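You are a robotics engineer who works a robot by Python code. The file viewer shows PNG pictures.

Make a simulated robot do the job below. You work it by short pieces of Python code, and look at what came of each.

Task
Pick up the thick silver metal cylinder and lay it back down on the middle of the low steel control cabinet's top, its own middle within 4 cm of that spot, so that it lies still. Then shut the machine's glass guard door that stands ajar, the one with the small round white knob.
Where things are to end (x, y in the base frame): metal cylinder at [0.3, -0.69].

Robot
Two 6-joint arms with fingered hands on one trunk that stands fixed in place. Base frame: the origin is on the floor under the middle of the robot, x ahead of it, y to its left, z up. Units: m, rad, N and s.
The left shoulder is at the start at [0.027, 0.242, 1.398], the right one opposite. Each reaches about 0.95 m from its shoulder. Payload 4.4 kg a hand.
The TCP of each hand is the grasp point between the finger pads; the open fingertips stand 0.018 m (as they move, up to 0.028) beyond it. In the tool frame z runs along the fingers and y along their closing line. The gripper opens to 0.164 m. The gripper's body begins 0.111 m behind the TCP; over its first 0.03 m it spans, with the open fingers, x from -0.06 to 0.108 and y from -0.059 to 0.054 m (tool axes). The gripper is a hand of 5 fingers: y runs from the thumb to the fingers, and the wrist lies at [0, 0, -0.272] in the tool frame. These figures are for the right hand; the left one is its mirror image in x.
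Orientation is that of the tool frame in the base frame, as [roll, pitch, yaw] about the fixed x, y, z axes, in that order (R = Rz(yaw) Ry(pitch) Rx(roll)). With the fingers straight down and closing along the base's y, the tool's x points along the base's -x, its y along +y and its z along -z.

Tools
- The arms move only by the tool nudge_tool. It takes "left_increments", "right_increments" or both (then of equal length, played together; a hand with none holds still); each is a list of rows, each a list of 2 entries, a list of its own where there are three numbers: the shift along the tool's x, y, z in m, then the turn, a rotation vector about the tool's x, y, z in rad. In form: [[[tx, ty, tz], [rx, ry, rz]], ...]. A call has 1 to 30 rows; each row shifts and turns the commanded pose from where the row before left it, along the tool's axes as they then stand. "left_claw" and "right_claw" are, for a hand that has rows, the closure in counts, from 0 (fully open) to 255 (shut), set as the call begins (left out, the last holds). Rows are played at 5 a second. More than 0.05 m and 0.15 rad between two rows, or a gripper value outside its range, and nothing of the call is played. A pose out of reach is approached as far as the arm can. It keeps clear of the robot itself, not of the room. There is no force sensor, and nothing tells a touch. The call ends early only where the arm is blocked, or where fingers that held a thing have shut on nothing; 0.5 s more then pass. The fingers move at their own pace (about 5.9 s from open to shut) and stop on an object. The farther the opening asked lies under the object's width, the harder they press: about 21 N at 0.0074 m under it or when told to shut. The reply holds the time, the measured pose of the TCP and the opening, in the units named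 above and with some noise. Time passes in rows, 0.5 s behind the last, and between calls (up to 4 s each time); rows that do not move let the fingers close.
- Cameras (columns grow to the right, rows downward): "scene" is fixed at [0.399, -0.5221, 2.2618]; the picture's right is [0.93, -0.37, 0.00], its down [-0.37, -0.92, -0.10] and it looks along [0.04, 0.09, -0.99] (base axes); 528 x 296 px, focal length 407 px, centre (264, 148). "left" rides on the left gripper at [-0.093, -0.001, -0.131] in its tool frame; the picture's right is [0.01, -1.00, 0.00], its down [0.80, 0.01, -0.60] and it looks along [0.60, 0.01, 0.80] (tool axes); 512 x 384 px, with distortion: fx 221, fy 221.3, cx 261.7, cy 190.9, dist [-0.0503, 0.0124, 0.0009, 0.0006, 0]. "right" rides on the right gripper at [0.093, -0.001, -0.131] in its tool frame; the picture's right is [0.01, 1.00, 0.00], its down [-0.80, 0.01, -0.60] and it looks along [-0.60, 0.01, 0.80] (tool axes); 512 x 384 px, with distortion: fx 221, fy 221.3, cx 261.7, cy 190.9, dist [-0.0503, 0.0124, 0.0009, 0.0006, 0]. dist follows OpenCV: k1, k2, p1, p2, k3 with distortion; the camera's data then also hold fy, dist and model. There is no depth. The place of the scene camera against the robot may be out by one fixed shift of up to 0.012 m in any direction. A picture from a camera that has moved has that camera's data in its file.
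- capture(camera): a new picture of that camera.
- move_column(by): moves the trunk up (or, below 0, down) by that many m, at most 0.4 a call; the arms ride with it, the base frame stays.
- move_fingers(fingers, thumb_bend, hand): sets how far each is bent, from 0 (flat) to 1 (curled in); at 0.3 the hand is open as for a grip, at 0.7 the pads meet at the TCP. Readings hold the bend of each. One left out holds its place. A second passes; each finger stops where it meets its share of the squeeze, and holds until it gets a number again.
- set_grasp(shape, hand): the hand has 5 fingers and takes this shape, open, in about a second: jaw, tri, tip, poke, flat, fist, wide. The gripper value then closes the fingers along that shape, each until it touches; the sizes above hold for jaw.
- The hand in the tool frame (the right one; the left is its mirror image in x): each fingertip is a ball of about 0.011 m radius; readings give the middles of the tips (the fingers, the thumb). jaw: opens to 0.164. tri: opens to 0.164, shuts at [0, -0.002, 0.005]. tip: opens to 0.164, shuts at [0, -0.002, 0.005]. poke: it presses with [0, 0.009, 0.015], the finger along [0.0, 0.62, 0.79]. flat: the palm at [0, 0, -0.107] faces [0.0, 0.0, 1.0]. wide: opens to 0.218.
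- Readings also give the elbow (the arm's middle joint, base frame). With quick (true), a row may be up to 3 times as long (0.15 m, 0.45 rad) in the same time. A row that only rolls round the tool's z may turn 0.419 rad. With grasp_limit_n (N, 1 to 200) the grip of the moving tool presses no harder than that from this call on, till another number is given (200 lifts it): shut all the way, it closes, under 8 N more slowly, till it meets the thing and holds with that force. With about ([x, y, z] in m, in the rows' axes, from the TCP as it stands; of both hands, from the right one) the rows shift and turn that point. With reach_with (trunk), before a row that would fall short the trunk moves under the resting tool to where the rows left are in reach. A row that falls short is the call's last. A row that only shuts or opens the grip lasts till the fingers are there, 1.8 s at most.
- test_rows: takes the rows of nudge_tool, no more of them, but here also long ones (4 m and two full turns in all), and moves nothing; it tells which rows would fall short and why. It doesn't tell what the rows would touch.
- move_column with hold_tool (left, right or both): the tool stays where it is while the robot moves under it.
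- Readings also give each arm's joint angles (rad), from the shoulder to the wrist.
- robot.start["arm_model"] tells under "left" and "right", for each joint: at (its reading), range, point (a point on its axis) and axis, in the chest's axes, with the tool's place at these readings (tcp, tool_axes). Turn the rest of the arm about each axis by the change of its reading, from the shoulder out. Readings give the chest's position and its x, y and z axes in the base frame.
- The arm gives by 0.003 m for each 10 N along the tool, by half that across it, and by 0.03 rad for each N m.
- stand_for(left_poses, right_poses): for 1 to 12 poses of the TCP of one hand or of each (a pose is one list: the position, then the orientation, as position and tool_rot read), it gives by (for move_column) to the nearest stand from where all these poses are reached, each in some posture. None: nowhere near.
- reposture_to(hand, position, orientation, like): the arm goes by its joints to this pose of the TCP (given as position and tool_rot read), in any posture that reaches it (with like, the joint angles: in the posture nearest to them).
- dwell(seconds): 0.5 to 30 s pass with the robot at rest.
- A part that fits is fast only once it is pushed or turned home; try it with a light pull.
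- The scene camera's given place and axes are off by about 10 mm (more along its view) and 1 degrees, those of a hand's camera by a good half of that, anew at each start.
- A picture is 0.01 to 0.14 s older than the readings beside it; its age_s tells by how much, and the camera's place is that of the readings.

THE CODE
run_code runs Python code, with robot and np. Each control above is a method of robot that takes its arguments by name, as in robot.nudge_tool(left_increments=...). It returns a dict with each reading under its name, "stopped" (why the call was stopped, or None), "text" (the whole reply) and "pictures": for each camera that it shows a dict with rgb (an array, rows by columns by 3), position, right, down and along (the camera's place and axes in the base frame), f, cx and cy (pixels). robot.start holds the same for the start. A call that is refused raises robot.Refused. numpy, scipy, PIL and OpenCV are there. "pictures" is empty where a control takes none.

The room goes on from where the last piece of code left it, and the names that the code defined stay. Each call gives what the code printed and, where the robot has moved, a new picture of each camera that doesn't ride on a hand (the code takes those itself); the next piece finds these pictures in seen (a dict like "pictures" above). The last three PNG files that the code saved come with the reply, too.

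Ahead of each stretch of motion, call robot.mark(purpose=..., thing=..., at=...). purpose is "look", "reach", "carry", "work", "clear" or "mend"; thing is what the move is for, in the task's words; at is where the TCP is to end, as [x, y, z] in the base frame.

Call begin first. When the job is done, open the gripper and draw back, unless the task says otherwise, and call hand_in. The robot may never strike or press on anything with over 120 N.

Request:
begin()

```text
The code runs in /workdir/runs/start0.
t: 0.0
left_position: [0.2838, 0.3361, 1.2495]
left_tool_rot: [3.138, 0.0, 3.14]
left_opening: 0.1639
left_shape: jaw
left_bend: [0.3, 0.3]
left_fingertips: [[-0.0433, 0.0931, 0.0061], [-0.0133, 0.0927, 0.0051], [0.0138, 0.0939, 0.0057], [0.0433, 0.0926, 0.0062], [-0.0007, -0.0972, 0.0027]]
left_joint angles: [0.325, 1.937, 0.0, 2.429, -1.094, 1.501, -0.691]
left_elbow: [0.0494, 0.5714, 1.5291]
right_position: [0.3812, -0.4154, 1.2507]
right_tool_rot: [3.141, 0.0, 3.141]
right_opening: 0.1639
right_shape: jaw
right_bend: [0.3, 0.3]
right_fingertips: [[0.043, 0.0931, 0.0069], [0.0134, 0.0928, 0.0071], [-0.0138, 0.0931, 0.0068], [-0.0422, 0.093, 0.0065], [-0.0009, -0.0958, 0.0032]]
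right_joint angles: [-0.182, 2.459, 0.0, 2.002, -0.78, 1.07, 1.819]
right_elbow: [0.087, -0.4687, 1.6606]
trunk travel left (down, up): [-0.648, 0.093]
chest position: [0.0066, -0.0004, 1.3951]
chest axes: [[1.0, -0.0002, -0.0053], [0.0002, 1.0, -0.0002], [0.0053, 0.0002, 1.0]]
at 0 s; pictures: scene
```

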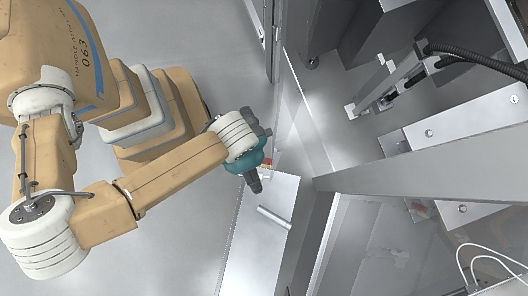

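```python
from PIL import Image
import cv2, json
print({k:v for k,v in robot.start.items() if k not in('pictures','text')})
P={}
for c in ['scene','left','right']:
    r=robot.capture(camera=c); p=r['pictures'][c]; P[c]=p
    print(c,{k:v for k,v in p.items() if k!='rgb'})
    im=Image.fromarray(p['rgb']); s=3 if c=='scene' else 2
    im.resize((im.width*s,im.height*s),Image.LANCZOS).save(c+'0.png')
```

```text
{'stopped': None, 't': 0.0, 'left_position': [0.2838, 0.3361, 1.2495], 'left_tool_rot': [3.138, 0.0, 3.14], 'left_opening': 0.1639, 'left_shape': 'jaw', 'left_bend': [0.3, 0.3], 'left_fingertips': [[-0.0433, 0.0931, 0.0061], [-0.0133, 0.0927, 0.0051], [0.0138, 0.0939, 0.0057], [0.0433, 0.0926, 0.0062], [-0.0007, -0.0972, 0.0027]], 'left_joint angles': [0.325, 1.937, 0.0, 2.429, -1.094, 1.501, -0.691], 'left_elbow': [0.0494, 0.5714, 1.5291], 'right_position': [0.3812, -0.4154, 1.2507], 'right_tool_rot': [3.141, 0.0, 3.141], 'right_opening': 0.1639, 'right_shape': 'jaw', 'right_bend': [0.3, 0.3], 'right_fingertips': [[0.043, 0.0931, 0.0069], [0.0134, 0.0928, 0.0071], [-0.0138, 0.0931, 0.0068], [-0.0422, 0.093, 0.0065], [-0.0009, -0.0958, 0.0032]], 'right_joint angles': [-0.182, 2.459, 0.0, 2.002, -0.78, 1.07, 1.819], 'right_elbow': [0.087, -0.4687, 1.6606], 'trunk travel left (down, up)': [-0.648, 0.093], 'chest position': [0.0066, -0.0004, 1.3951], 'chest axes': [[1.0, -0.0002, -0.0053], [0.0002, 1.0, -0.0002], [0.0053, 0.0002, 1.0]], 'arm_model': {'left': {'at': [0.32533, 1.93697, 0.0, 2.42932, -1.09467, 1.50186, -0.69063], 'range': [[-1.15192, 2.96706], [-0.40143, 2.56563], [0.0, 0.0], [0.03491, 2.51327], [-2.86234, 2.86234], [-2.00713, 2.00713], [-3.00197, 3.00197]], 'point': [[0.0152, 0.1701, 0.0011], [0.022, 0.2418, 0.0022], [0.0196, 0.3409, 0.0399], [0.0433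, 0.5693, 0.1373], [0.1313, 0.5056, 0.1446], [0.2723, 0.3349, 0.1298], [0.2728, 0.3352, 0.0748]], 'axis': [[0.001, -0.9553, -0.2957], [0.9465, -0.0945, 0.3086], [0.0, 0.0, 0.0], [0.322, 0.3428, -0.8825], [-0.6355, 0.7692, 0.0669], [0.7713, 0.6365, 0.0092], [-0.0084, -0.0043, 1.0]], 'slides': [False, False, False, False, False, False, False], 'tcp': [0.2746, 0.3361, -0.1422], 'tool_axes': [[-1.0, 0.0008, -0.0084], [0.0008, 1.0, 0.0043], [0.0084, 0.0043, -1.0]]}, 'right': {'at': [-0.18064, 2.46004, 0.0, 2.00119, -0.77964, 1.07006, 1.81933], 'range': [[-1.15192, 2.96706], [-0.40143, 2.56563], [0.0, 0.0], [0.03491, 2.51327], [-2.86234, 2.86234], [-2.00713, 2.00713], [-3.00197, 3.00197]], 'point': [[0.0152, -0.1707, 0.0011], [0.0114, -0.2426, 0.0014], [0.0217, -0.3097, 0.0829], [0.0761, -0.468, 0.2678], [0.1807, -0.4639, 0.2377], [0.3702, -0.416, 0.1326], [0.3707, -0.416, 0.0776]], 'axis': [[-0.001, -0.9554, 0.2953], [-0.9843, 0.0531, 0.1683], [0.0, 0.0, 0.0], [0.1473, 0.7725, 0.6178], [0.854, 0.2158, -0.4734], [-0.2461, 0.9692, -0.0021], [0.0079, -0.0002, -1.0]], 'slides': [False, False, False, False, False, False, False], 'tcp': [0.3724, -0.416, -0.1393], 'tool_axes': [[-1.0, -0.0002, -0.0079], [-0.0002, 1.0, -0.0002], [0.0079, -0.0002, -1.0]]}}}
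scene {'position': array([ 0.399 , -0.5221,  2.2618]), 'right': array([ 0.9287, -0.3708,  0.    ]), 'down': array([-0.3689, -0.9239, -0.1012]), 'along': array([ 0.0375,  0.094 , -0.9949]), 'f': 406.6, 'cx': 264.0, 'cy': 148.0, 'age_s': 0.103}
left {'position': array([0.3759, 0.3355, 1.3802]), 'right': array([-0.013 , -0.9999, -0.005 ]), 'down': array([-0.7999,  0.0075,  0.6001]), 'along': array([-0.6   ,  0.0118, -0.7999]), 'f': 221.0, 'cx': 261.7, 'cy': 190.9, 'fy': 221.3, 'dist': array([-0.0503,  0.0124,  0.0009,  0.0006,  0.    ]), 'model': 'radial', 'age_s': 0.109}
right {'position': array([ 0.2875, -0.4162,  1.3832]), 'right': array([-1.220e-02,  9.999e-01, -3.000e-04]), 'down': array([0.8012, 0.0099, 0.5983]), 'along': array([ 0.5983,  0.0071, -0.8012]), 'f': 221.0, 'cx': 261.7, 'cy': 190.9, 'fy': 221.3, 'dist': array([-0.0503,  0.0124,  0.0009,  0.0006,  0.    ]), 'model': 'radial', 'age_s': 0.112}
at 0 s; pictures: scene0.png, left0.png, right0.png
```

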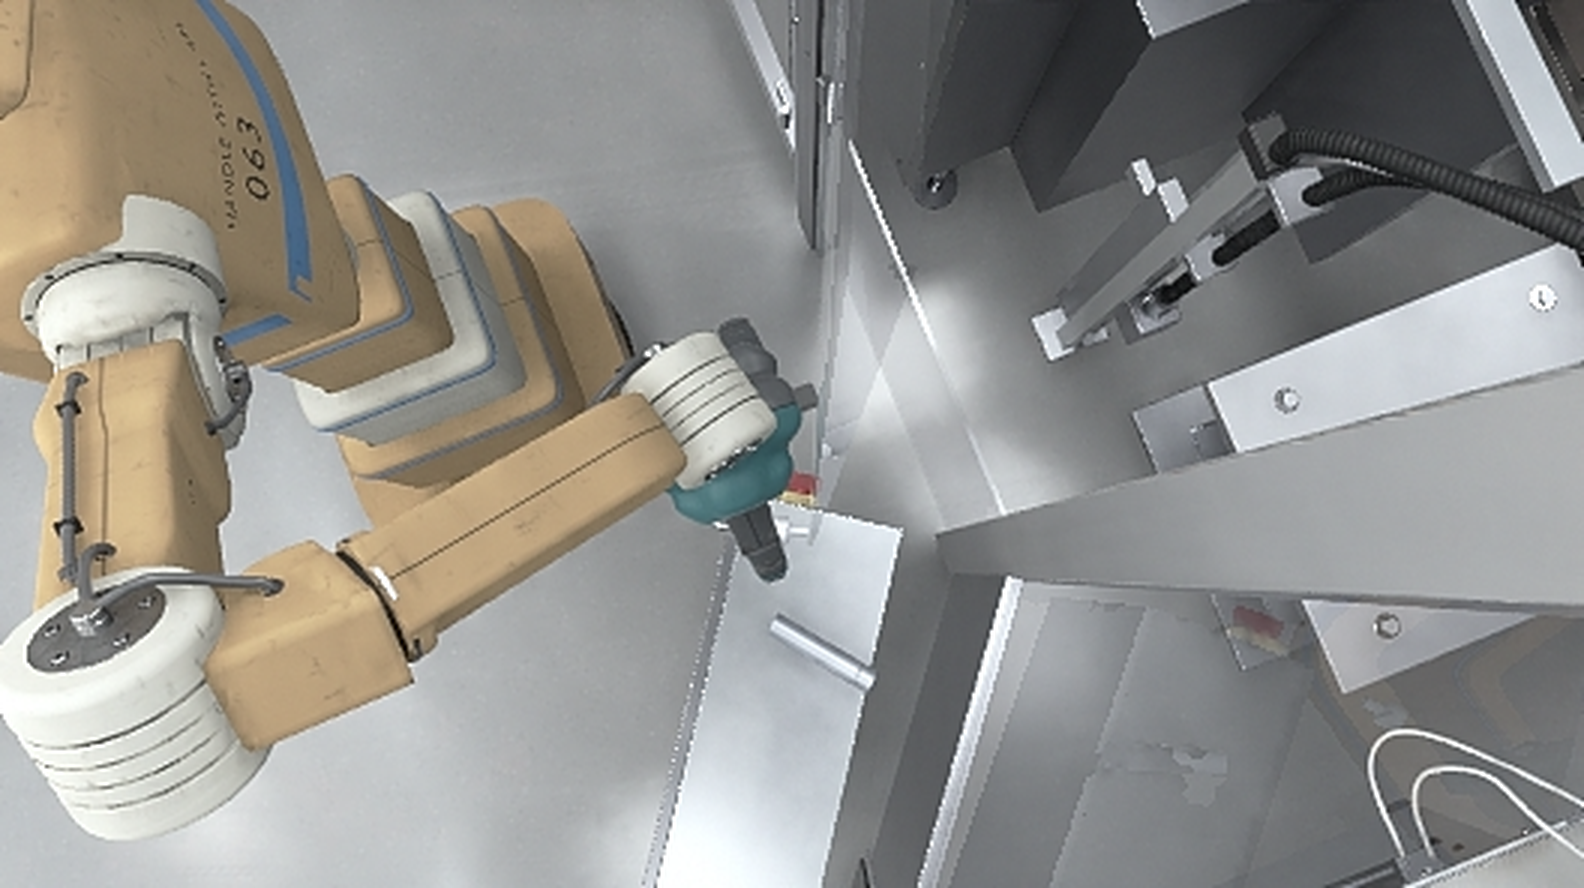

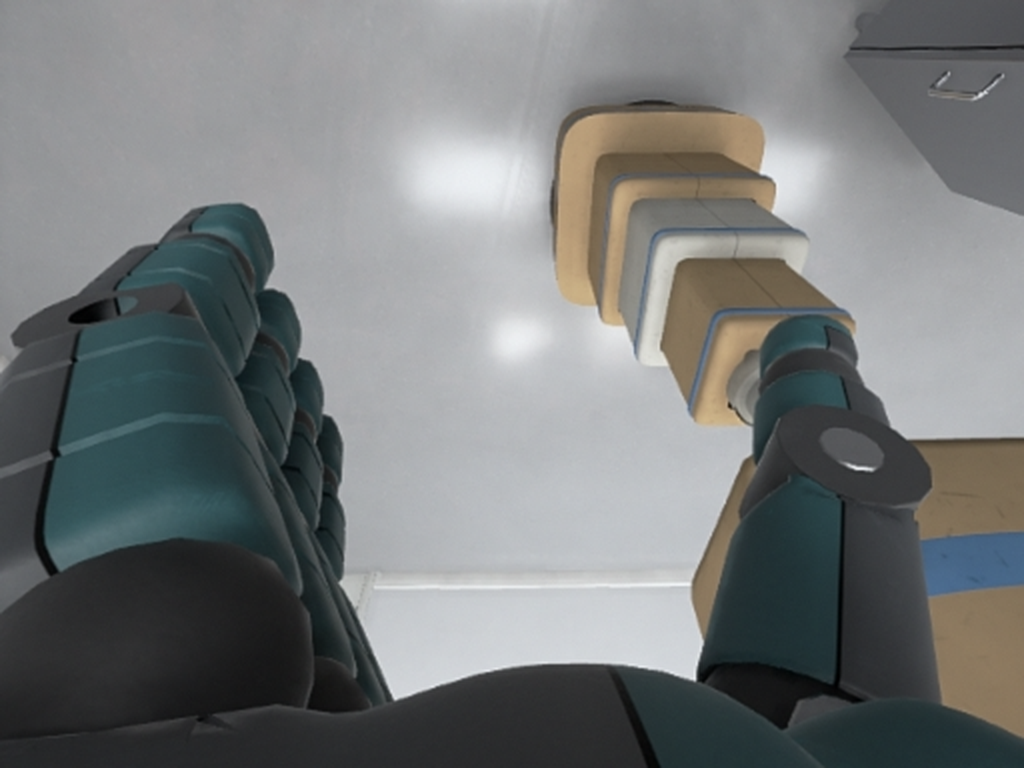

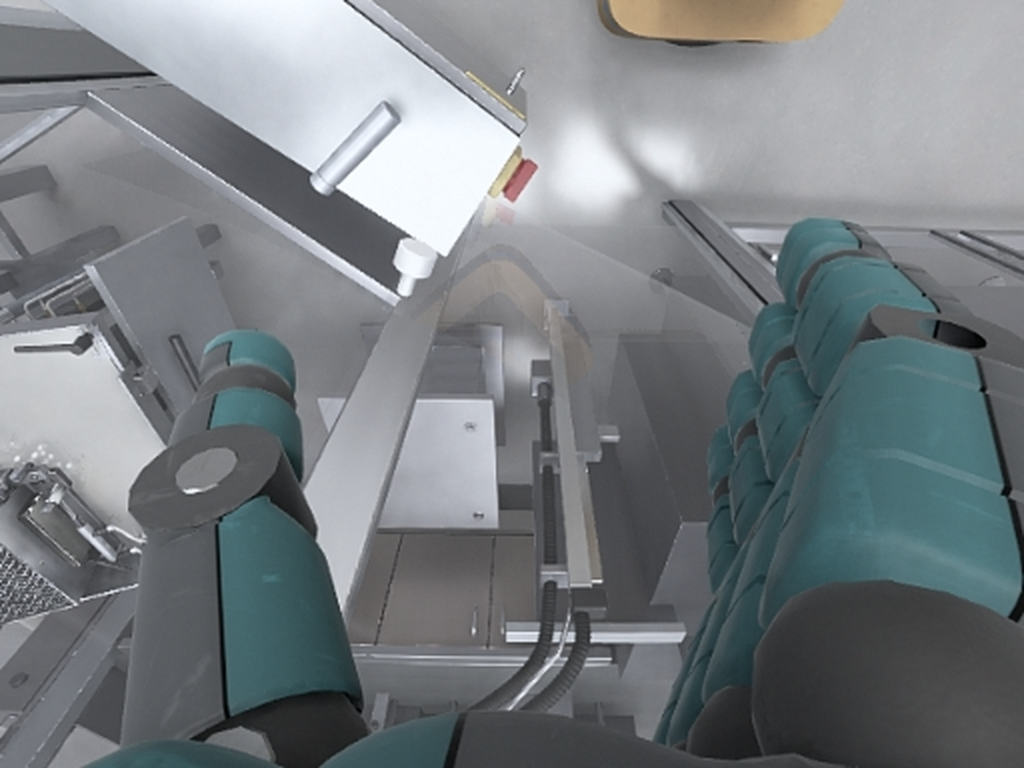

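```python
def ray(p,u,v):
    if 'dist' in p:
        K=np.array([[p['f'],0,p['cx']],[0,p['fy'],p['cy']],[0,0,1]])
        x,y=cv2.undistortPoints(np.array([[[u,v]]],float),K,np.array(p['dist']))[0,0]
    else: x,y=(u-p['cx'])/p['f'],(v-p['cy'])/p['f']
    d=np.array(p['along'])+x*np.array(p['right'])+y*np.array(p['down'])
    return np.array(p['position']),d/np.linalg.norm(d)
def tri(*rs):
    A=np.zeros((3,3));b=np.zeros(3)
    for o,d in rs:
        M=np.eye(3)-np.outer(d,d);A+=M;b+=M@o
    X=np.linalg.solve(A,b)
    return X,[float(np.linalg.norm(np.cross(X-o,d))) for o,d in rs]
def onz(p,u,v,z):
    o,d=ray(p,u,v);return o+d*(z-o[2])/d[2]
def proj(p,X):
    q=np.array(X)-p['position'];c=np.array([q@p['right'],q@p['down'],q@p['along']])
    if 'dist' in p:
        K=np.array([[p['f'],0,p['cx']],[0,p['fy'],p['cy']],[0,0,1]])
        return cv2.projectPoints(c[None],np.zeros(3),np.zeros(3),K,np.array(p['dist']))[0][0,0]
    return np.array([p['cx']+p['f']*c[0]/c[2],p['cy']+p['f']*c[1]/c[2]])
from PIL import ImageDraw
def crop(p,box,s,name,step=10,pts=()):
    im=Image.fromarray(p['rgb']).crop(box);im=im.resize((im.width*s,im.height*s),Image.BICUBIC)
    d=ImageDraw.Draw(im)
    for u in range((box[0]//step+1)*step,box[2],step):
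        x=(u-box[0]+.5)*s;d.line([x,0,x,8],fill='red');d.text((x-8,9),str(u),fill='red')
    for v in range((box[1]//step+1)*step,box[3],step):
        y=(v-box[1]+.5)*s;d.line([0,y,8,y],fill='red');d.text((10,y-5),str(v),fill='red')
    for u,v in pts:
        x=(u-box[0]+.5)*s;y=(v-box[1]+.5)*s;d.ellipse([x-3,y-3,x+3,y+3],outline='lime')
    im.save(name)
crop(P['scene'],(220,140,330,250),9,'a.png')
crop(P['right'],(140,20,290,170),7,'b.png')
crop(P['scene'],(220,0,350,190),6,'c.png')
```

```text
at 0 s; pictures: a.png, b.png, c.png
```

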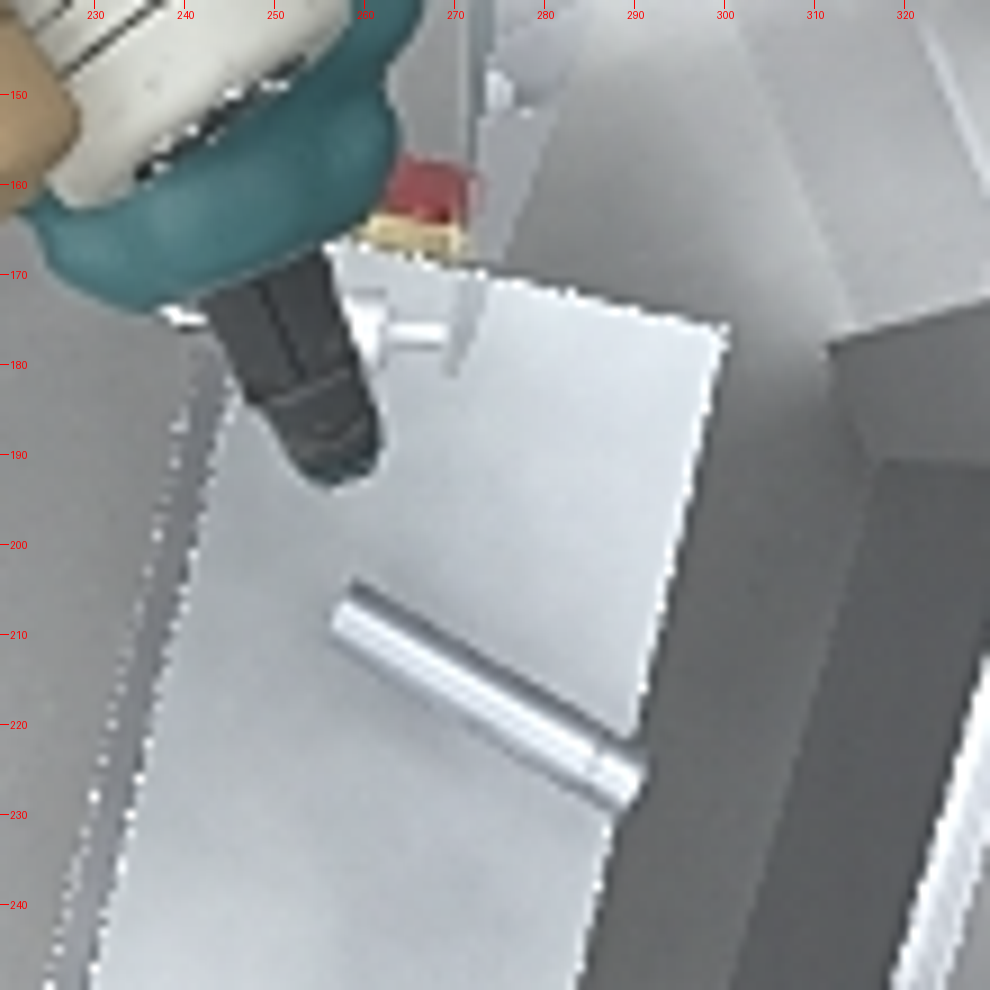

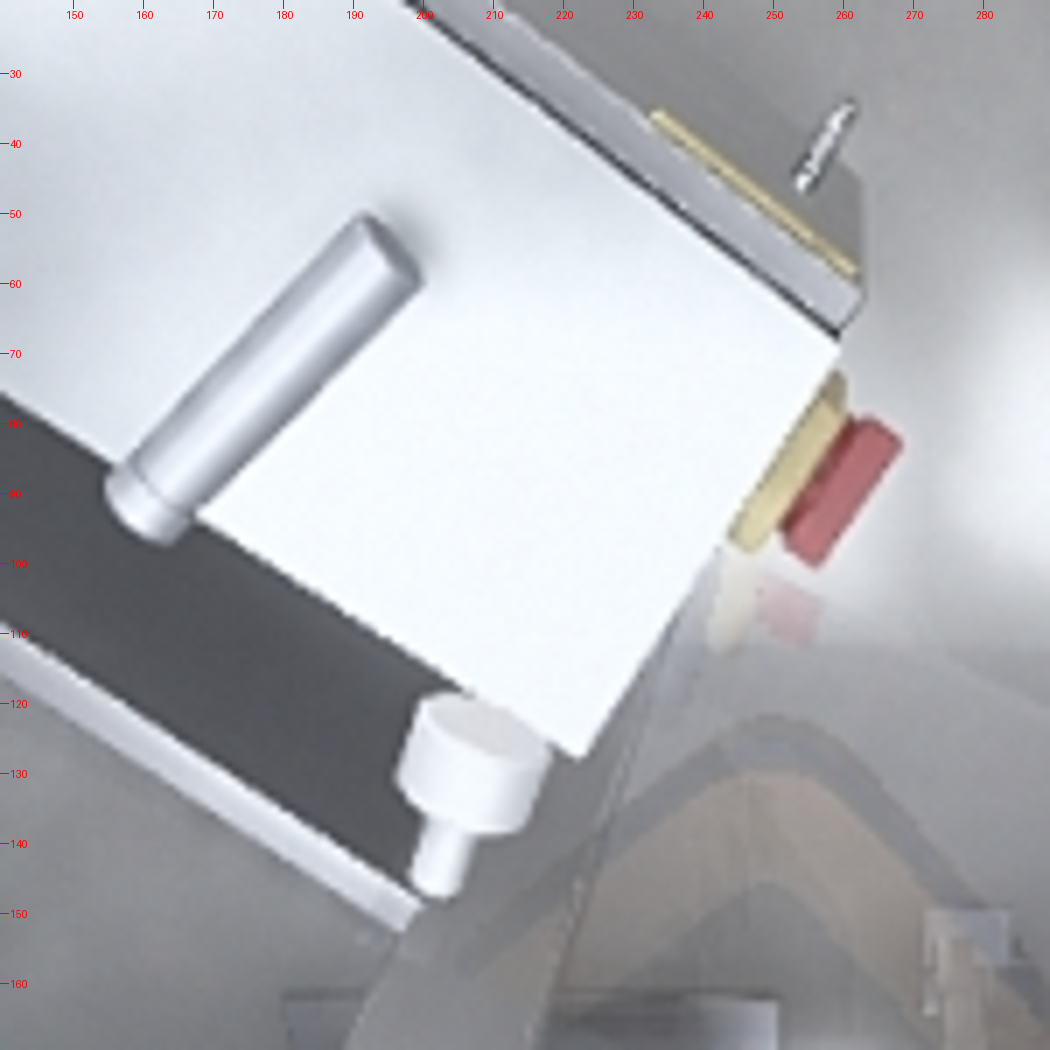

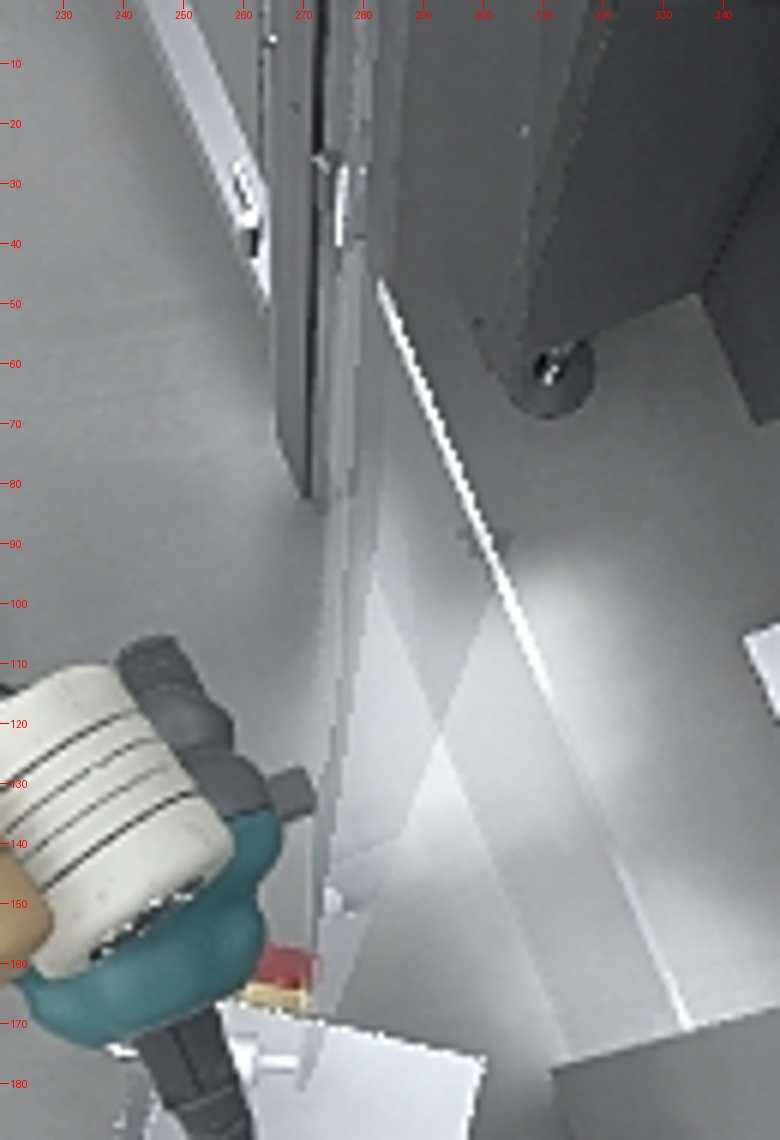

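```python
S=P['scene'];R0=P['right']
for n,a,b in [('cylA',(257.7,206.7),(195.5,55)),('cylB',(289.7,226.3),(158.8,93.5)),('corner',(300,176),(222,128)),('knobbase',(269,176.5),(201.3,146)),('knobback',(262,176.5),(205,134)),('estop',(267,160.5),(259.5,89.5)),('floorfoot',(311.5,61),(330.5,138.5)),('post',(271,83),(334,101)),('screw1',(429,133),(235.5,213.5)),('screw2',(514,99),(239.5,258))]:
    print(n,*tri(ray(S,*a),ray(R0,*b)))
print(proj(S,[0.3812,-0.4154-.0958,1.2475]))
for z in (.7,.75,.8,.85): print(z,proj(S,[.3,-.69,z]))
crop(R0,(180,80,400,260),5,'b.png')
```

```text
cylA [ 0.34687601 -0.57587032  0.75489183] [0.007956968794325954, 0.007956968794325883]
cylB [ 0.43106933 -0.68251555  0.77385386] [0.005658695170650488, 0.005658695170650291]
corner [ 0.54043953 -0.53049017  0.72853937] [0.0054676053840894195, 0.0054676053840894195]
knobbase [ 0.42378878 -0.49625988  1.10008124] [0.00339006747421635, 0.0033900674742164414]
knobback [ 0.40538711 -0.48859225  1.10146654] [0.0030546597744896516, 0.0030546597744895345]
estop [ 0.45308918 -0.41963241  0.60077661] [0.0023107233115857223, 0.0023107233115857375]
floorfoot [ 0.96617919  0.11223943 -0.2014473 ] [0.006030966199514652, 0.0060309661995145755]
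post [ 0.66899522  0.05626454 -0.11730741] [0.007116009722676103, 0.0071160097226761546]
screw1 [ 1.21091354 -0.56527881  0.38099242] [0.0007224989223310658, 0.0007224989223312678]
screw2 [ 1.64548373 -0.56391039  0.38638974] [0.0014419599572378435, 0.0014419599572380083]
[255.71377692 187.9328424 ]
0.7 [256.1337458  240.66998267]
0.75 [255.87016759 242.38928845]
0.8 [255.58831333 244.22780793]
0.85 [255.28621389 246.19838551]
at 0 s; pictures: b.png
```

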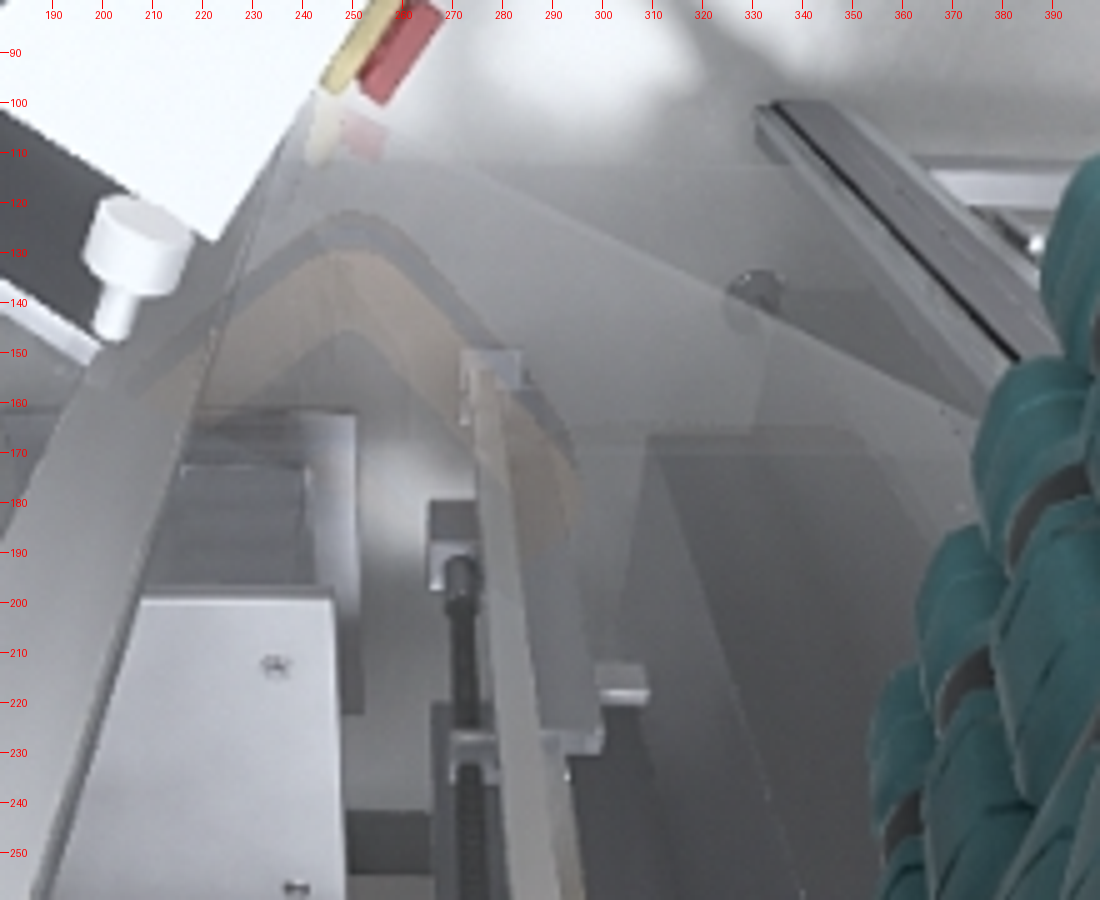

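```python
from scipy.spatial.transform import Rotation as Rot, Slerp
from scipy.optimize import least_squares
from scipy.interpolate import CubicSpline, PchipInterpolator
AM=robot.start['arm_model']['right']
def fk(q,st):
    Rm=np.eye(3);t=np.zeros(3);pts=[]
    for i in range(7):
        a=np.array(AM['axis'][i]);p=np.array(AM['point'][i]);pts.append(Rm@p+t)
        if np.linalg.norm(a)<.5: continue
        Ri=Rot.from_rotvec(a/np.linalg.norm(a)*(q[i]-AM['at'][i])).as_matrix()
        t=t+Rm@(p-Ri@p);Rm=Rm@Ri
    C=np.array(st['chest axes']).T;c=np.array(st['chest position'])
    return C@(Rm@np.array(AM['tcp'])+t)+c, C@Rm@np.array(AM['tool_axes']).T,[C@p+c for p in pts]
def ik(pos,Rm,q0,st):
    idx=[0,1,3,4,5,6];rg=np.array(AM['range'])[idx]
    def f(x):
        q=np.zeros(7);q[idx]=x;p,R_,_=fk(q,st)
        return np.r_[p-pos,.3*Rot.from_matrix(R_@Rm.T).as_rotvec()]
    s=least_squares(f,np.clip(np.array(q0)[idx],rg[:,0]+1e-4,rg[:,1]-1e-4),bounds=(rg[:,0],rg[:,1]))
    q=np.zeros(7);q[idx]=s.x;return q,np.linalg.norm(s.fun)
def pose(r): return np.array(r['right_position']),Rot.from_euler('xyz',r['right_tool_rot']).as_matrix()
RD=np.diag([-1.,1,-1])
def Rdown(yawdeg): return Rot.from_euler('z',yawdeg,degrees=True).as_matrix()@RD
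def rows_from(p0,R0_,poses):
    rows=[]
    for p,Rm in poses:
        rows.append([(R0_.T@(np.array(p)-p0)).tolist(),Rot.from_matrix(R0_.T@Rm).as_rotvec().tolist()]);p0,R0_=np.array(p),Rm
    return rows
np.set_printoptions(precision=4,suppress=True,linewidth=160)
st=robot.start;q=st['right_joint angles']
for p,y in [((.381,-.415,1.25),0),((.32,-.45,1.245),-8),((.285,-.53,1.22),-22),((.29,-.6,1.15),-36),((.35,-.65,.98),-52),((.39,-.63,.79),-52),((.3,-.69,.79),-52)]:
    q,e=ik(np.array(p),Rdown(y),q,st);print(p,y,q,round(e,4),fk(q,st)[2][3])
im=Image.fromarray(R0['rgb']).convert('L');a=np.array(im).astype(float)
b=np.clip((a-215)/40*255,0,255).astype(np.uint8)
crop({'rgb':np.dstack([b]*3)},(140,20,290,170),7,'b.png')
```

```text
(0.381, -0.415, 1.25) 0 [-0.2093  2.4898  0.      1.9946 -0.7512  1.0421  1.7985] 0.0 [ 0.0906 -0.4607  1.6672]
(0.32, -0.45, 1.245) -8 [ 0.1375  1.929   0.      2.0837 -1.1879  1.5669  2.2288] 0.0248 [ 0.0526 -0.573   1.5241]
(0.285, -0.53, 1.22) -22 [-0.0356  1.9301  0.      1.8772 -1.2237  1.5786  2.2323] 0.0666 [ 0.0527 -0.5744  1.5194]
(0.29, -0.6, 1.15) -36 [-0.3338  1.9312  0.      1.6713 -1.2154  1.3345  2.193 ] 0.0542 [ 0.051  -0.577   1.5111]
(0.35, -0.65, 0.98) -52 [-0.094   1.294   0.      1.4824 -1.8374  1.4555  2.3647] 0.0 [ 0.0321 -0.5838  1.2976]
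(0.39, -0.63, 0.79) -52 [ 0.1709  0.8061  0.      0.9874 -2.3134  1.3277  2.1054] 0.0 [ 0.1079 -0.4953  1.1608]
(0.3, -0.69, 0.79) -52 [-0.0293  0.9384  0.      1.019  -2.1144  1.2291  2.0041] 0.0 [ 0.0432 -0.5285  1.1864]
at 0 s; pictures: b.png
```

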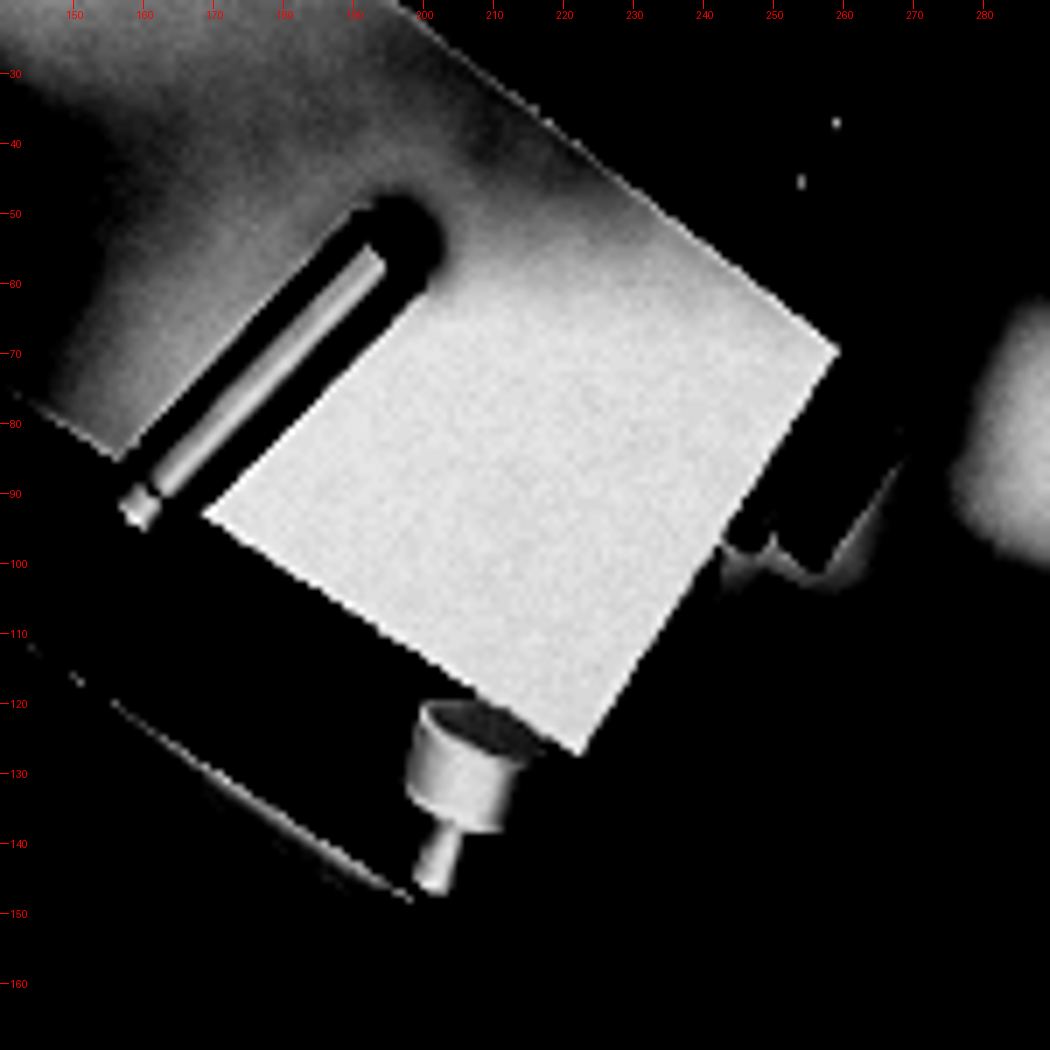

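```python
KN=np.array([.40,-.487,1.12]);DE=np.array([.415,-.52]);DH=np.array([.65,.03])
def hand_pts(op=.164):
    y=op/2+.011
    L=[([x,y,.007],.012) for x in(-.043,0,.043)]+[([x,max(y,.075),-.05],.016) for x in(-.043,0,.043)]+[([0,-y-.003,.003],.012),([0,-max(y,.075),-.05],.018)]
    L+=[([x,yy,-.13],.035) for x in(-.035,.035) for yy in(-.025,.025)]+[([.093,0,-.135],.025),([0,0,-.2],.05),([0,0,-.272],.06)]
    return L
def clear(q,st,op=.164):
    p,Rm,J=fk(q,st)
    L=[(p+Rm@np.array(a),r) for a,r in hand_pts(op)]+[(J[3]+(J[5]-J[3])*t,.055) for t in np.linspace(0,1,8)]
    dk=min(np.linalg.norm(a-KN)-r-.025 for a,r in L)
    def dd(a):
        t=np.clip((a[:2]-DE)@(DH-DE)/((DH-DE)@(DH-DE)),0,1);return np.linalg.norm(a[:2]-DE-t*(DH-DE))
    return round(dk,3),round(min(dd(a)-r for a,r in L),3)
q0=np.array(st['right_joint angles'])
for p,y in [((.27,-.55,1.05),-40),((.25,-.52,1.05),-35),((.29,-.6,1.0),-45),((.24,-.48,1.08),-30)]:
    q1,e=ik(np.array(p),Rdown(y),[0,1.2,0,1.5,-1.8,1.4,2.3],st);print(p,y,q1,round(e,4))
    for t in np.linspace(0,1,11):
        q=q0+(q1-q0)*t;pp,Rm,J=fk(q,st);print('  ',pp,Rm[:,2],clear(q,st))
print(robot.stand_for(right_poses=[[.39,-.63,.79,*Rot.from_matrix(Rdown(-52)).as_euler('xyz')],[.3,-.69,.79,*Rot.from_matrix(Rdown(-52)).as_euler('xyz')]])['text'])
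```

```text
(0.27, -0.55, 1.05) -40 [-0.585   1.9298  0.      1.946  -1.4032  0.9677  2.5105] 0.0313
   [ 0.3776 -0.4164  1.2531] [ 0.0009  0.0005 -1.    ] (np.float64(0.097), np.float64(-0.002))
   [ 0.3756 -0.4315  1.2323] [-0.0068  0.0011 -1.    ] (np.float64(0.083), np.float64(-0.006))
   [ 0.3723 -0.4462  1.2111] [-0.0139  0.0017 -0.9999] (np.float64(0.074), np.float64(-0.009))
   [ 0.3675 -0.4605  1.1894] [-0.0206  0.0021 -0.9998] (np.float64(0.071), np.float64(-0.01))
   [ 0.3612 -0.4745  1.1674] [-0.0268  0.0021 -0.9997] (np.float64(0.066), np.float64(-0.009))
   [ 0.3533 -0.488   1.1452] [-0.0329  0.0019 -0.9995] (np.float64(0.041), np.float64(-0.003))
   [ 0.3439 -0.501   1.1228] [-0.0387  0.0011 -0.9993] (np.float64(0.021), np.float64(-0.002))
   [ 0.3328 -0.5135  1.1005] [-0.0445 -0.0002 -0.9991] (np.float64(0.007), np.float64(0.001))
   [ 0.3201 -0.5254  1.0784] [-0.0503 -0.0021 -0.9988] (np.float64(-0.021), np.float64(0.011))
   [ 0.3057 -0.5367  1.0565] [-0.0562 -0.0048 -0.9985] (np.float64(-0.022), np.float64(0.013))
   [ 0.2897 -0.5474  1.0349] [-0.0623 -0.0081 -0.9981] (np.float64(0.006), np.float64(0.018))
(0.25, -0.52, 1.05) -35 [-0.5809  1.9291  0.      2.0694 -1.497   0.9749  2.5785] 0.0398
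   [ 0.3776 -0.4164  1.2531] [ 0.0009  0.0005 -1.    ] (np.float64(0.097), np.float64(-0.002))
   [ 0.3719 -0.4304  1.23  ] [-0.014  -0.0047 -0.9999] (np.float64(0.082), np.float64(-0.003))
   [ 0.3651 -0.4434  1.2068] [-0.0273 -0.0089 -0.9996] (np.float64(0.073), np.float64(-0.002))
   [ 0.3572 -0.4554  1.1837] [-0.0388 -0.0124 -0.9992] (np.float64(0.07), np.float64(-0.0))
   [ 0.3483 -0.4665  1.1606] [-0.0488 -0.0152 -0.9987] (np.float64(0.069), np.float64(0.004))
   [ 0.3383 -0.4767  1.1378] [-0.0571 -0.0173 -0.9983] (np.float64(0.05), np.float64(0.01))
   [ 0.3273 -0.4858  1.1153] [-0.0639 -0.019  -0.9978] (np.float64(0.038), np.float64(0.019))
   [ 0.3153 -0.494   1.0932] [-0.0691 -0.0202 -0.9974] (np.float64(0.023), np.float64(0.024))
   [ 0.3024 -0.5013  1.0716] [-0.073  -0.021  -0.9972] (np.float64(0.01), np.float64(0.031))
   [ 0.2886 -0.5076  1.0507] [-0.0755 -0.0217 -0.997 ] (np.float64(0.011), np.float64(0.041))
   [ 0.274  -0.513   1.0304] [-0.0766 -0.0224 -0.9969] (np.float64(0.023), np.float64(0.052))
(0.29, -0.6, 1.0) -45 [-0.5324  1.697   0.      1.8013 -1.5314  1.0384  2.4478] 0.0
   [ 0.3776 -0.4164  1.2531] [ 0.0009  0.0005 -1.    ] (np.float64(0.097), np.float64(-0.002))
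   [ 0.3799 -0.4363  1.2333] [ 0.0063  0.0085 -1.    ] (np.float64(0.084), np.float64(-0.011))
   [ 0.3803 -0.4563  1.2118] [ 0.0114  0.0149 -0.9999] (np.float64(0.076), np.float64(-0.018))
   [ 0.3785 -0.4762  1.1889] [ 0.0159  0.0197 -0.9997] (np.float64(0.076), np.float64(-0.023))
   [ 0.3743 -0.496   1.1647] [ 0.0194  0.0226 -0.9996] (np.float64(0.053), np.float64(-0.019))
   [ 0.3676 -0.5154  1.1392] [ 0.0215  0.0235 -0.9995] (np.float64(0.024), np.float64(-0.022))
   [ 0.3581 -0.5343  1.1127] [ 0.022   0.0224 -0.9996] (np.float64(0.002), np.float64(-0.015))
   [ 0.3457 -0.5524  1.0853] [ 0.0204  0.0194 -0.9996] (np.float64(-0.017), np.float64(-0.014))
   [ 0.3302 -0.5695  1.0572] [ 0.0164  0.0146 -0.9998] (np.float64(-0.019), np.float64(-0.014))
   [ 0.3117 -0.5855  1.0287] [ 0.0097  0.008  -1.    ] (np.float64(0.016), np.float64(0.009))
   [ 0.29 -0.6   1.  ] [-0. -0. -1.] (np.float64(0.054), np.float64(0.037))
(0.24, -0.48, 1.08) -30 [-0.4569  1.9283  0.      2.2216 -1.5367  1.0982  2.6754] 0.0499
   [ 0.3776 -0.4164  1.2531] [ 0.0009  0.0005 -1.    ] (np.float64(0.097), np.float64(-0.002))
   [ 0.3666 -0.4269  1.2312] [-0.0242 -0.0087 -0.9997] (np.float64(0.084), np.float64(0.002))
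   [ 0.3555 -0.4361  1.2097] [-0.0459 -0.017  -0.9988] (np.float64(0.076), np.float64(0.007))
   [ 0.3442 -0.444   1.1887] [-0.0641 -0.0244 -0.9977] (np.float64(0.075), np.float64(0.013))
   [ 0.333  -0.4507  1.1682] [-0.0788 -0.0308 -0.9965] (np.float64(0.078), np.float64(0.021))
   [ 0.3218 -0.4561  1.1483] [-0.0899 -0.0363 -0.9953] (np.float64(0.074), np.float64(0.029))
   [ 0.3107 -0.4603  1.129 ] [-0.0974 -0.0407 -0.9945] (np.float64(0.067), np.float64(0.038))
   [ 0.2998 -0.4632  1.1104] [-0.1014 -0.0441 -0.9939] (np.float64(0.063), np.float64(0.048))
   [ 0.2892 -0.465   1.0925] [-0.1019 -0.0463 -0.9938] (np.float64(0.056), np.float64(0.057))
   [ 0.2789 -0.4656  1.0753] [-0.0991 -0.0476 -0.994 ] (np.float64(0.049), np.float64(0.066))
   [ 0.269  -0.4651  1.059 ] [-0.0929 -0.0478 -0.9946] (np.float64(0.045), np.float64(0.075))
by: -0.2
at 0 s; pictures: scene
```

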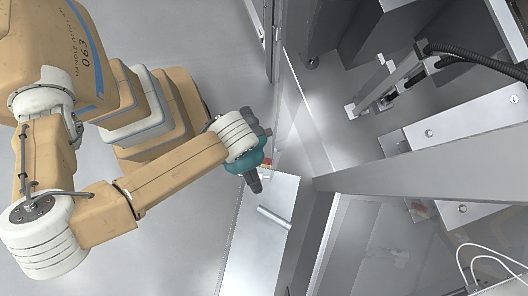

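```python
p0,Rm0=pose(st)
def eul(Rm): return Rot.from_matrix(Rm).as_euler('xyz').tolist()
for tgt in [((.39,-.63,.79),-52),((.3,-.69,.79),-52),((.3,-.6,.95),-45)]:
    r=robot.test_rows(right_increments=rows_from(p0,Rm0,[((.31,-.39,1.15),Rdown(-5)),((.26,-.44,1.02),Rdown(-20)),((.26,-.55,.96),Rdown(-40)),(tgt[0],Rdown(tgt[1]))]));print(r['text'])
for z in (.75,.79,.83,.87,.95):
    print(z,robot.stand_for(right_poses=[[.39,-.63,z,*eul(Rdown(-52))]])['text'],robot.stand_for(right_poses=[[.3,-.69,z,*eul(Rdown(-52))]])['text'])
for p,y in [((.25,-.48,1.0),-30),((.24,-.5,.98),-35),((.26,-.52,.96),-35),((.24,-.45,1.0),-30)]:
    q1,e=ik(np.array(p),Rdown(y),[0,1.2,0,1.5,-1.8,1.4,2.3],st);print(p,y,q1,round(e,4))
    for t in np.linspace(0,1,11):
        q=q0+(q1-q0)*t;pp,Rm,J=fk(q,st);print('  ',pp,Rm[:,2],*clear(q,st))
```

```text
right hand would fall short: row 2, 3 (row 2: the arm can't take that pose from this posture; short by 0.136 m and 0.244 rad; another posture of the arm reaches the last pose; with reach_with the robot looks for a place from which the rows are in reach)
right fingertips at the last pose, as now bent (base frame): [[0.435, -0.54, 0.786], [0.453, -0.563, 0.786], [0.47, -0.585, 0.786], [0.488, -0.608, 0.786], [0.313, -0.69, 0.789]]
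right hand would fall short: row 2, 3 (row 2: the arm can't take that pose from this posture; short by 0.136 m and 0.244 rad; another posture of the arm reaches the last pose; with reach_with the robot looks for a place from which the rows are in reach)
right fingertips at the last pose, as now bent (base frame): [[0.345, -0.6, 0.786], [0.363, -0.623, 0.786], [0.38, -0.645, 0.786], [0.398, -0.668, 0.786], [0.223, -0.75, 0.789]]
right hand would fall short: row 2, 3 (row 2: the arm can't take that pose from this posture; short by 0.136 m and 0.244 rad; another posture of the arm reaches the last pose; with reach_with the robot looks for a place from which the rows are in reach)
right fingertips at the last pose, as now bent (base frame): [[0.333, -0.505, 0.946], [0.354, -0.525, 0.946], [0.374, -0.545, 0.946], [0.394, -0.566, 0.946], [0.23, -0.669, 0.949]]
0.75 by: -0.3 by: -0.2
0.79 by: -0.2 by: -0.2
0.83 by: -0.2 by: -0.2
0.87 by: -0.2 by: -0.1
0.95 by: -0.1 by: -0.1
(0.25, -0.48, 1.0) -30 [-0.7046  1.9285  0.      2.1955 -1.6951  0.802   2.6795] 0.0037
   [ 0.3776 -0.4164  1.2531] [ 0.0009  0.0005 -1.    ] 0.097 -0.002
   [ 0.3704 -0.4315  1.2233] [-0.0138 -0.0141 -0.9999] 0.078 -0.002
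   [ 0.3617 -0.4446  1.1941] [-0.0252 -0.0253 -0.9994] 0.066 0.001
   [ 0.3516 -0.4558  1.1655] [-0.0333 -0.0333 -0.9989] 0.064 0.006
   [ 0.3402 -0.4649  1.1378] [-0.0382 -0.0379 -0.9986] 0.067 0.014
   [ 0.3277 -0.472   1.111 ] [-0.04   -0.0392 -0.9985] 0.059 0.023
   [ 0.3141 -0.4772  1.0854] [-0.0388 -0.0374 -0.9986] 0.045 0.036
   [ 0.2995 -0.4803  1.0612] [-0.0347 -0.0327 -0.9989] 0.031 0.05
   [ 0.2842 -0.4817  1.0384] [-0.0278 -0.0251 -0.9993] 0.026 0.063
   [ 0.2684 -0.4812  1.0172] [-0.0182 -0.0151 -0.9998] 0.032 0.077
   [ 0.252  -0.479   0.9978] [-0.0061 -0.003  -1.    ] 0.045 0.093
(0.24, -0.5, 0.98) -35 [-0.7896  1.9287  0.      2.1439 -1.7041  0.7218  2.713 ] 0.0013
   [ 0.3776 -0.4164  1.2531] [ 0.0009  0.0005 -1.    ] 0.097 -0.002
   [ 0.3723 -0.4334  1.2215] [-0.0103 -0.0136 -0.9999] 0.077 -0.004
   [ 0.3648 -0.4485  1.1902] [-0.0188 -0.0244 -0.9996] 0.065 -0.002
   [ 0.3552 -0.4616  1.1595] [-0.0248 -0.0318 -0.9992] 0.064 0.002
   [ 0.3437 -0.4729  1.1297] [-0.0283 -0.0359 -0.999 ] 0.057 0.009
   [ 0.3303 -0.4821  1.1008] [-0.0293 -0.0368 -0.9989] 0.046 0.021
   [ 0.3152 -0.4894  1.0732] [-0.028  -0.0346 -0.9991] 0.031 0.033
   [ 0.2985 -0.4948  1.0471] [-0.0246 -0.0297 -0.9993] 0.019 0.045
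   [ 0.2804 -0.4982  1.0225] [-0.019  -0.0222 -0.9996] 0.021 0.06
   [ 0.2611 -0.4998  0.9998] [-0.0115 -0.0125 -0.9999] 0.035 0.077
   [ 0.2407 -0.4997  0.9791] [-0.0021 -0.0009 -1.    ] 0.057 0.091
(0.26, -0.52, 0.96) -35 [-0.5167  1.4902  0.      2.0422 -1.8425  1.1521  2.5348] 0.0
   [ 0.3776 -0.4164  1.2531] [ 0.0009  0.0005 -1.    ] 0.097 -0.002
   [ 0.3706 -0.4357  1.2256] [-0.0121  0.0039 -1.    ] 0.08 -0.004
   [ 0.3627 -0.4531  1.1969] [-0.0215  0.0071 -0.9998] 0.07 -0.004
   [ 0.3537 -0.4685  1.1674] [-0.0274  0.0099 -0.9996] 0.07 -0.002
   [ 0.3435 -0.482   1.1373] [-0.0301  0.0123 -0.9995] 0.051 0.004
   [ 0.3323 -0.4934  1.1069] [-0.03    0.0138 -0.9995] 0.039 0.016
   [ 0.32   -0.5027  1.0764] [-0.0273  0.0144 -0.9996] 0.018 0.022
   [ 0.3065 -0.5099  1.0463] [-0.0225  0.0136 -0.9997] 0.014 0.031
   [ 0.292  -0.5152  1.0166] [-0.0161  0.0111 -0.9999] 0.012 0.044
   [ 0.2765 -0.5185  0.9878] [-0.0084  0.0067 -1.    ] 0.025 0.057
   [ 0.26 -0.52  0.96] [-0. -0. -1.] 0.047 0.065
(0.24, -0.45, 1.0) -30 [-0.6999  1.9238  0.      2.2917 -1.7867  0.8181  2.8097] 0.0
   [ 0.3776 -0.4164  1.2531] [ 0.0009  0.0005 -1.    ] 0.097 -0.002
   [ 0.3674 -0.431   1.2216] [-0.0196 -0.0198 -0.9997] 0.078 0.001
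   [ 0.3559 -0.4431  1.191 ] [-0.0352 -0.0358 -0.9988] 0.067 0.006
   [ 0.3434 -0.4527  1.1616] [-0.046  -0.0472 -0.9979] 0.067 0.014
   [ 0.3299 -0.4597  1.1335] [-0.0521 -0.0539 -0.9972] 0.072 0.024
   [ 0.3158 -0.4641  1.1068] [-0.0536 -0.056  -0.997 ] 0.067 0.036
   [ 0.3011 -0.466   1.0816] [-0.0507 -0.0533 -0.9973] 0.05 0.051
   [ 0.2859 -0.4654  1.0582] [-0.0438 -0.0461 -0.998 ] 0.041 0.067
   [ 0.2706 -0.4624  1.0367] [-0.0328 -0.0345 -0.9989] 0.042 0.083
   [ 0.2552 -0.4572  1.0172] [-0.0182 -0.019  -0.9997] 0.05 0.099
   [ 0.24 -0.45  1.  ] [-0. -0. -1.] 0.065 0.116
at 0 s; pictures: scene
```

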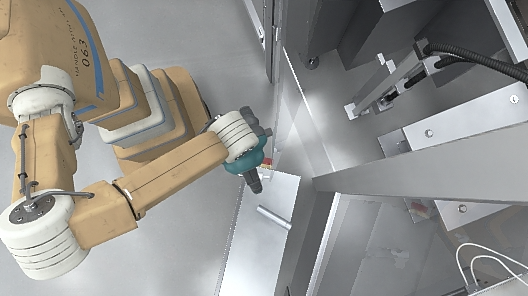

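```python
def line(pa,Ra,pb,Rb,n,ease=True):
    sl=Slerp([0,1],Rot.from_matrix([Ra,Rb]));out=[]
    for i in range(1,n+1):
        t=i/n; s=(0.5*t+0.5*(3*t*t-2*t**3)) if ease else t
        out.append((np.array(pa)+(np.array(pb)-pa)*s,sl(min(s,1)).as_matrix()))
    return out
leg1=line(p0,Rm0,(.305,-.41,1.15),Rdown(-8),7)
q=q0
for p,Rm in leg1:
    q,e=ik(p,Rm,q,st);print(p,q,round(e,4),*clear(q,st))
qa=q
print(robot.test_rows(right_increments=rows_from(p0,Rm0,leg1))['text'])
for p,y in [((.26,-.55,.95),-40),((.28,-.58,.94),-45),((.3,-.6,.93),-48)]:
    q1,e=ik(np.array(p),Rdown(y),[0,1.2,0,1.5,-1.8,1.4,2.3],st);print(p,y,q1,round(e,4))
    for t in np.linspace(0,1,11):
        q=qa+(q1-qa)*t;pp,Rm,J=fk(q,st);print('  ',pp,Rm[:,2],*clear(q,st,.1))
```

```text
[ 0.3736 -0.4149  1.2407] [-0.1956  2.4456  0.      2.0289 -0.8088  1.0435  1.8582] 0.0 0.086 0.002
[ 0.3628 -0.4141  1.2263] [-0.1766  2.3757  0.      2.0798 -0.8988  1.0518  1.9495] 0.0 0.076 0.013
[ 0.3499 -0.4132  1.2093] [-0.1496  2.2751  0.      2.1376 -1.0164  1.0848  2.0633] 0.0 0.068 0.025
[ 0.3363 -0.4122  1.1914] [-0.1007  2.121   0.      2.1963 -1.1633  1.1758  2.1938] 0.0 0.064 0.039
[ 0.3234 -0.4113  1.1744] [-0.0363  1.9281  0.      2.2442 -1.3085  1.3274  2.3127] 0.0027 0.064 0.05
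[ 0.3126 -0.4105  1.16  ] [-0.0807  1.928   0.      2.2733 -1.3422  1.295   2.3556] 0.0065 0.067 0.058
[ 0.305 -0.41   1.15 ] [-0.113   1.9278  0.      2.2933 -1.368   1.2715  2.3862] 0.0087 0.07 0.064
right hand would fall short: row 5, 6 (row 5: the arm can't take that pose from this posture; short by 0.012 m and 0.017 rad; the last pose is in reach with the trunk moved by 0.05 m; with reach_with the robot looks for a place from which the rows are in reach)
right fingertips at the last pose, as now bent (base frame): [[0.273, -0.313, 1.146], [0.302, -0.317, 1.146], [0.33, -0.321, 1.146], [0.358, -0.325, 1.146], [0.29, -0.506, 1.149]]
(0.26, -0.55, 0.95) -40 [-0.5234  1.4781  0.      1.9488 -1.8134  1.1271  2.52  ] 0.0
   [ 0.3103 -0.4065  1.1481] [-0.016  -0.0105 -0.9999] 0.066 0.064
   [ 0.3164 -0.4173  1.1317] [-0.005   0.0051 -1.    ] 0.059 0.056
   [ 0.3206 -0.4292  1.1144] [ 0.0048  0.0174 -0.9999] 0.058 0.049
   [ 0.3226 -0.4421  1.0961] [ 0.0129  0.0261 -0.9996] 0.058 0.043
   [ 0.3222 -0.456   1.0769] [ 0.0191  0.0314 -0.9994] 0.043 0.04
   [ 0.3192 -0.4706  1.0569] [ 0.0231  0.0334 -0.9992] 0.023 0.039
   [ 0.3134 -0.486   1.0363] [ 0.0246  0.0321 -0.9992] 0.007 0.037
   [ 0.3047 -0.5018  1.0151] [ 0.0233  0.0279 -0.9994] 0.003 0.038
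   [ 0.293  -0.5178  0.9935] [ 0.0189  0.0209 -0.9996] 0.014 0.042
   [ 0.2781 -0.534   0.9717] [ 0.0112  0.0115 -0.9999] 0.036 0.045
   [ 0.26 -0.55  0.95] [-0. -0. -1.] 0.064 0.058
(0.28, -0.58, 0.94) -45 [-0.4092  1.3665  0.      1.8119 -1.8398  1.2329  2.4801] 0.0
   [ 0.3103 -0.4065  1.1481] [-0.016  -0.0105 -0.9999] 0.066 0.064
   [ 0.3217 -0.4203  1.1339] [ 0.0036  0.0058 -1.    ] 0.054 0.051
   [ 0.3306 -0.4356  1.1182] [ 0.0202  0.018  -0.9997] 0.049 0.039
   [ 0.3366 -0.4523  1.1009] [ 0.0335  0.0261 -0.9991] 0.046 0.029
   [ 0.3395 -0.47    1.0819] [ 0.043   0.0304 -0.9987] 0.03 0.023
   [ 0.3391 -0.4884  1.0614] [ 0.0482  0.0312 -0.9984] 0.006 0.015
   [ 0.3352 -0.5073  1.0394] [ 0.0489  0.0289 -0.9984] -0.006 0.011
   [ 0.3274 -0.5263  1.0161] [ 0.0447  0.0241 -0.9988] 0.001 0.008
   [ 0.3157 -0.545   0.9916] [ 0.0352  0.0172 -0.9993] 0.017 0.007
   [ 0.2999 -0.5631  0.9661] [ 0.0204  0.009  -0.9998] 0.044 0.022
   [ 0.28 -0.58  0.94] [-0. -0. -1.] 0.076 0.048
(0.3, -0.6, 0.93) -48 [-0.3011  1.2715  0.      1.6955 -1.8897  1.3189  2.4403] 0.0
   [ 0.3103 -0.4065  1.1481] [-0.016  -0.0105 -0.9999] 0.066 0.064
   [ 0.3269 -0.4233  1.1361] [ 0.0135  0.0047 -0.9999] 0.05 0.046
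   [ 0.3403 -0.4419  1.1221] [ 0.0381  0.0151 -0.9992] 0.041 0.03
   [ 0.3502 -0.462   1.1059] [ 0.0572  0.0212 -0.9982] 0.035 0.016
   [ 0.3563 -0.483   1.0874] [ 0.0701  0.0234 -0.9973] 0.022 0.006
   [ 0.3582 -0.5046  1.0664] [ 0.0765  0.0224 -0.9969] -0.002 -0.005
   [ 0.3558 -0.5262  1.0431] [ 0.0759  0.0191 -0.997 ] -0.007 -0.014
   [ 0.3489 -0.5471  1.0175] [ 0.0681  0.0142 -0.9976] 0.009 -0.011
   [ 0.3373 -0.5667  0.99  ] [ 0.0528  0.0087 -0.9986] 0.028 0.001
   [ 0.321  -0.5846  0.9607] [ 0.0301  0.0037 -0.9996] 0.051 0.026
   [ 0.3  -0.6   0.93] [-0. -0. -1.] 0.076 0.05
at 0 s; pictures: scene
```

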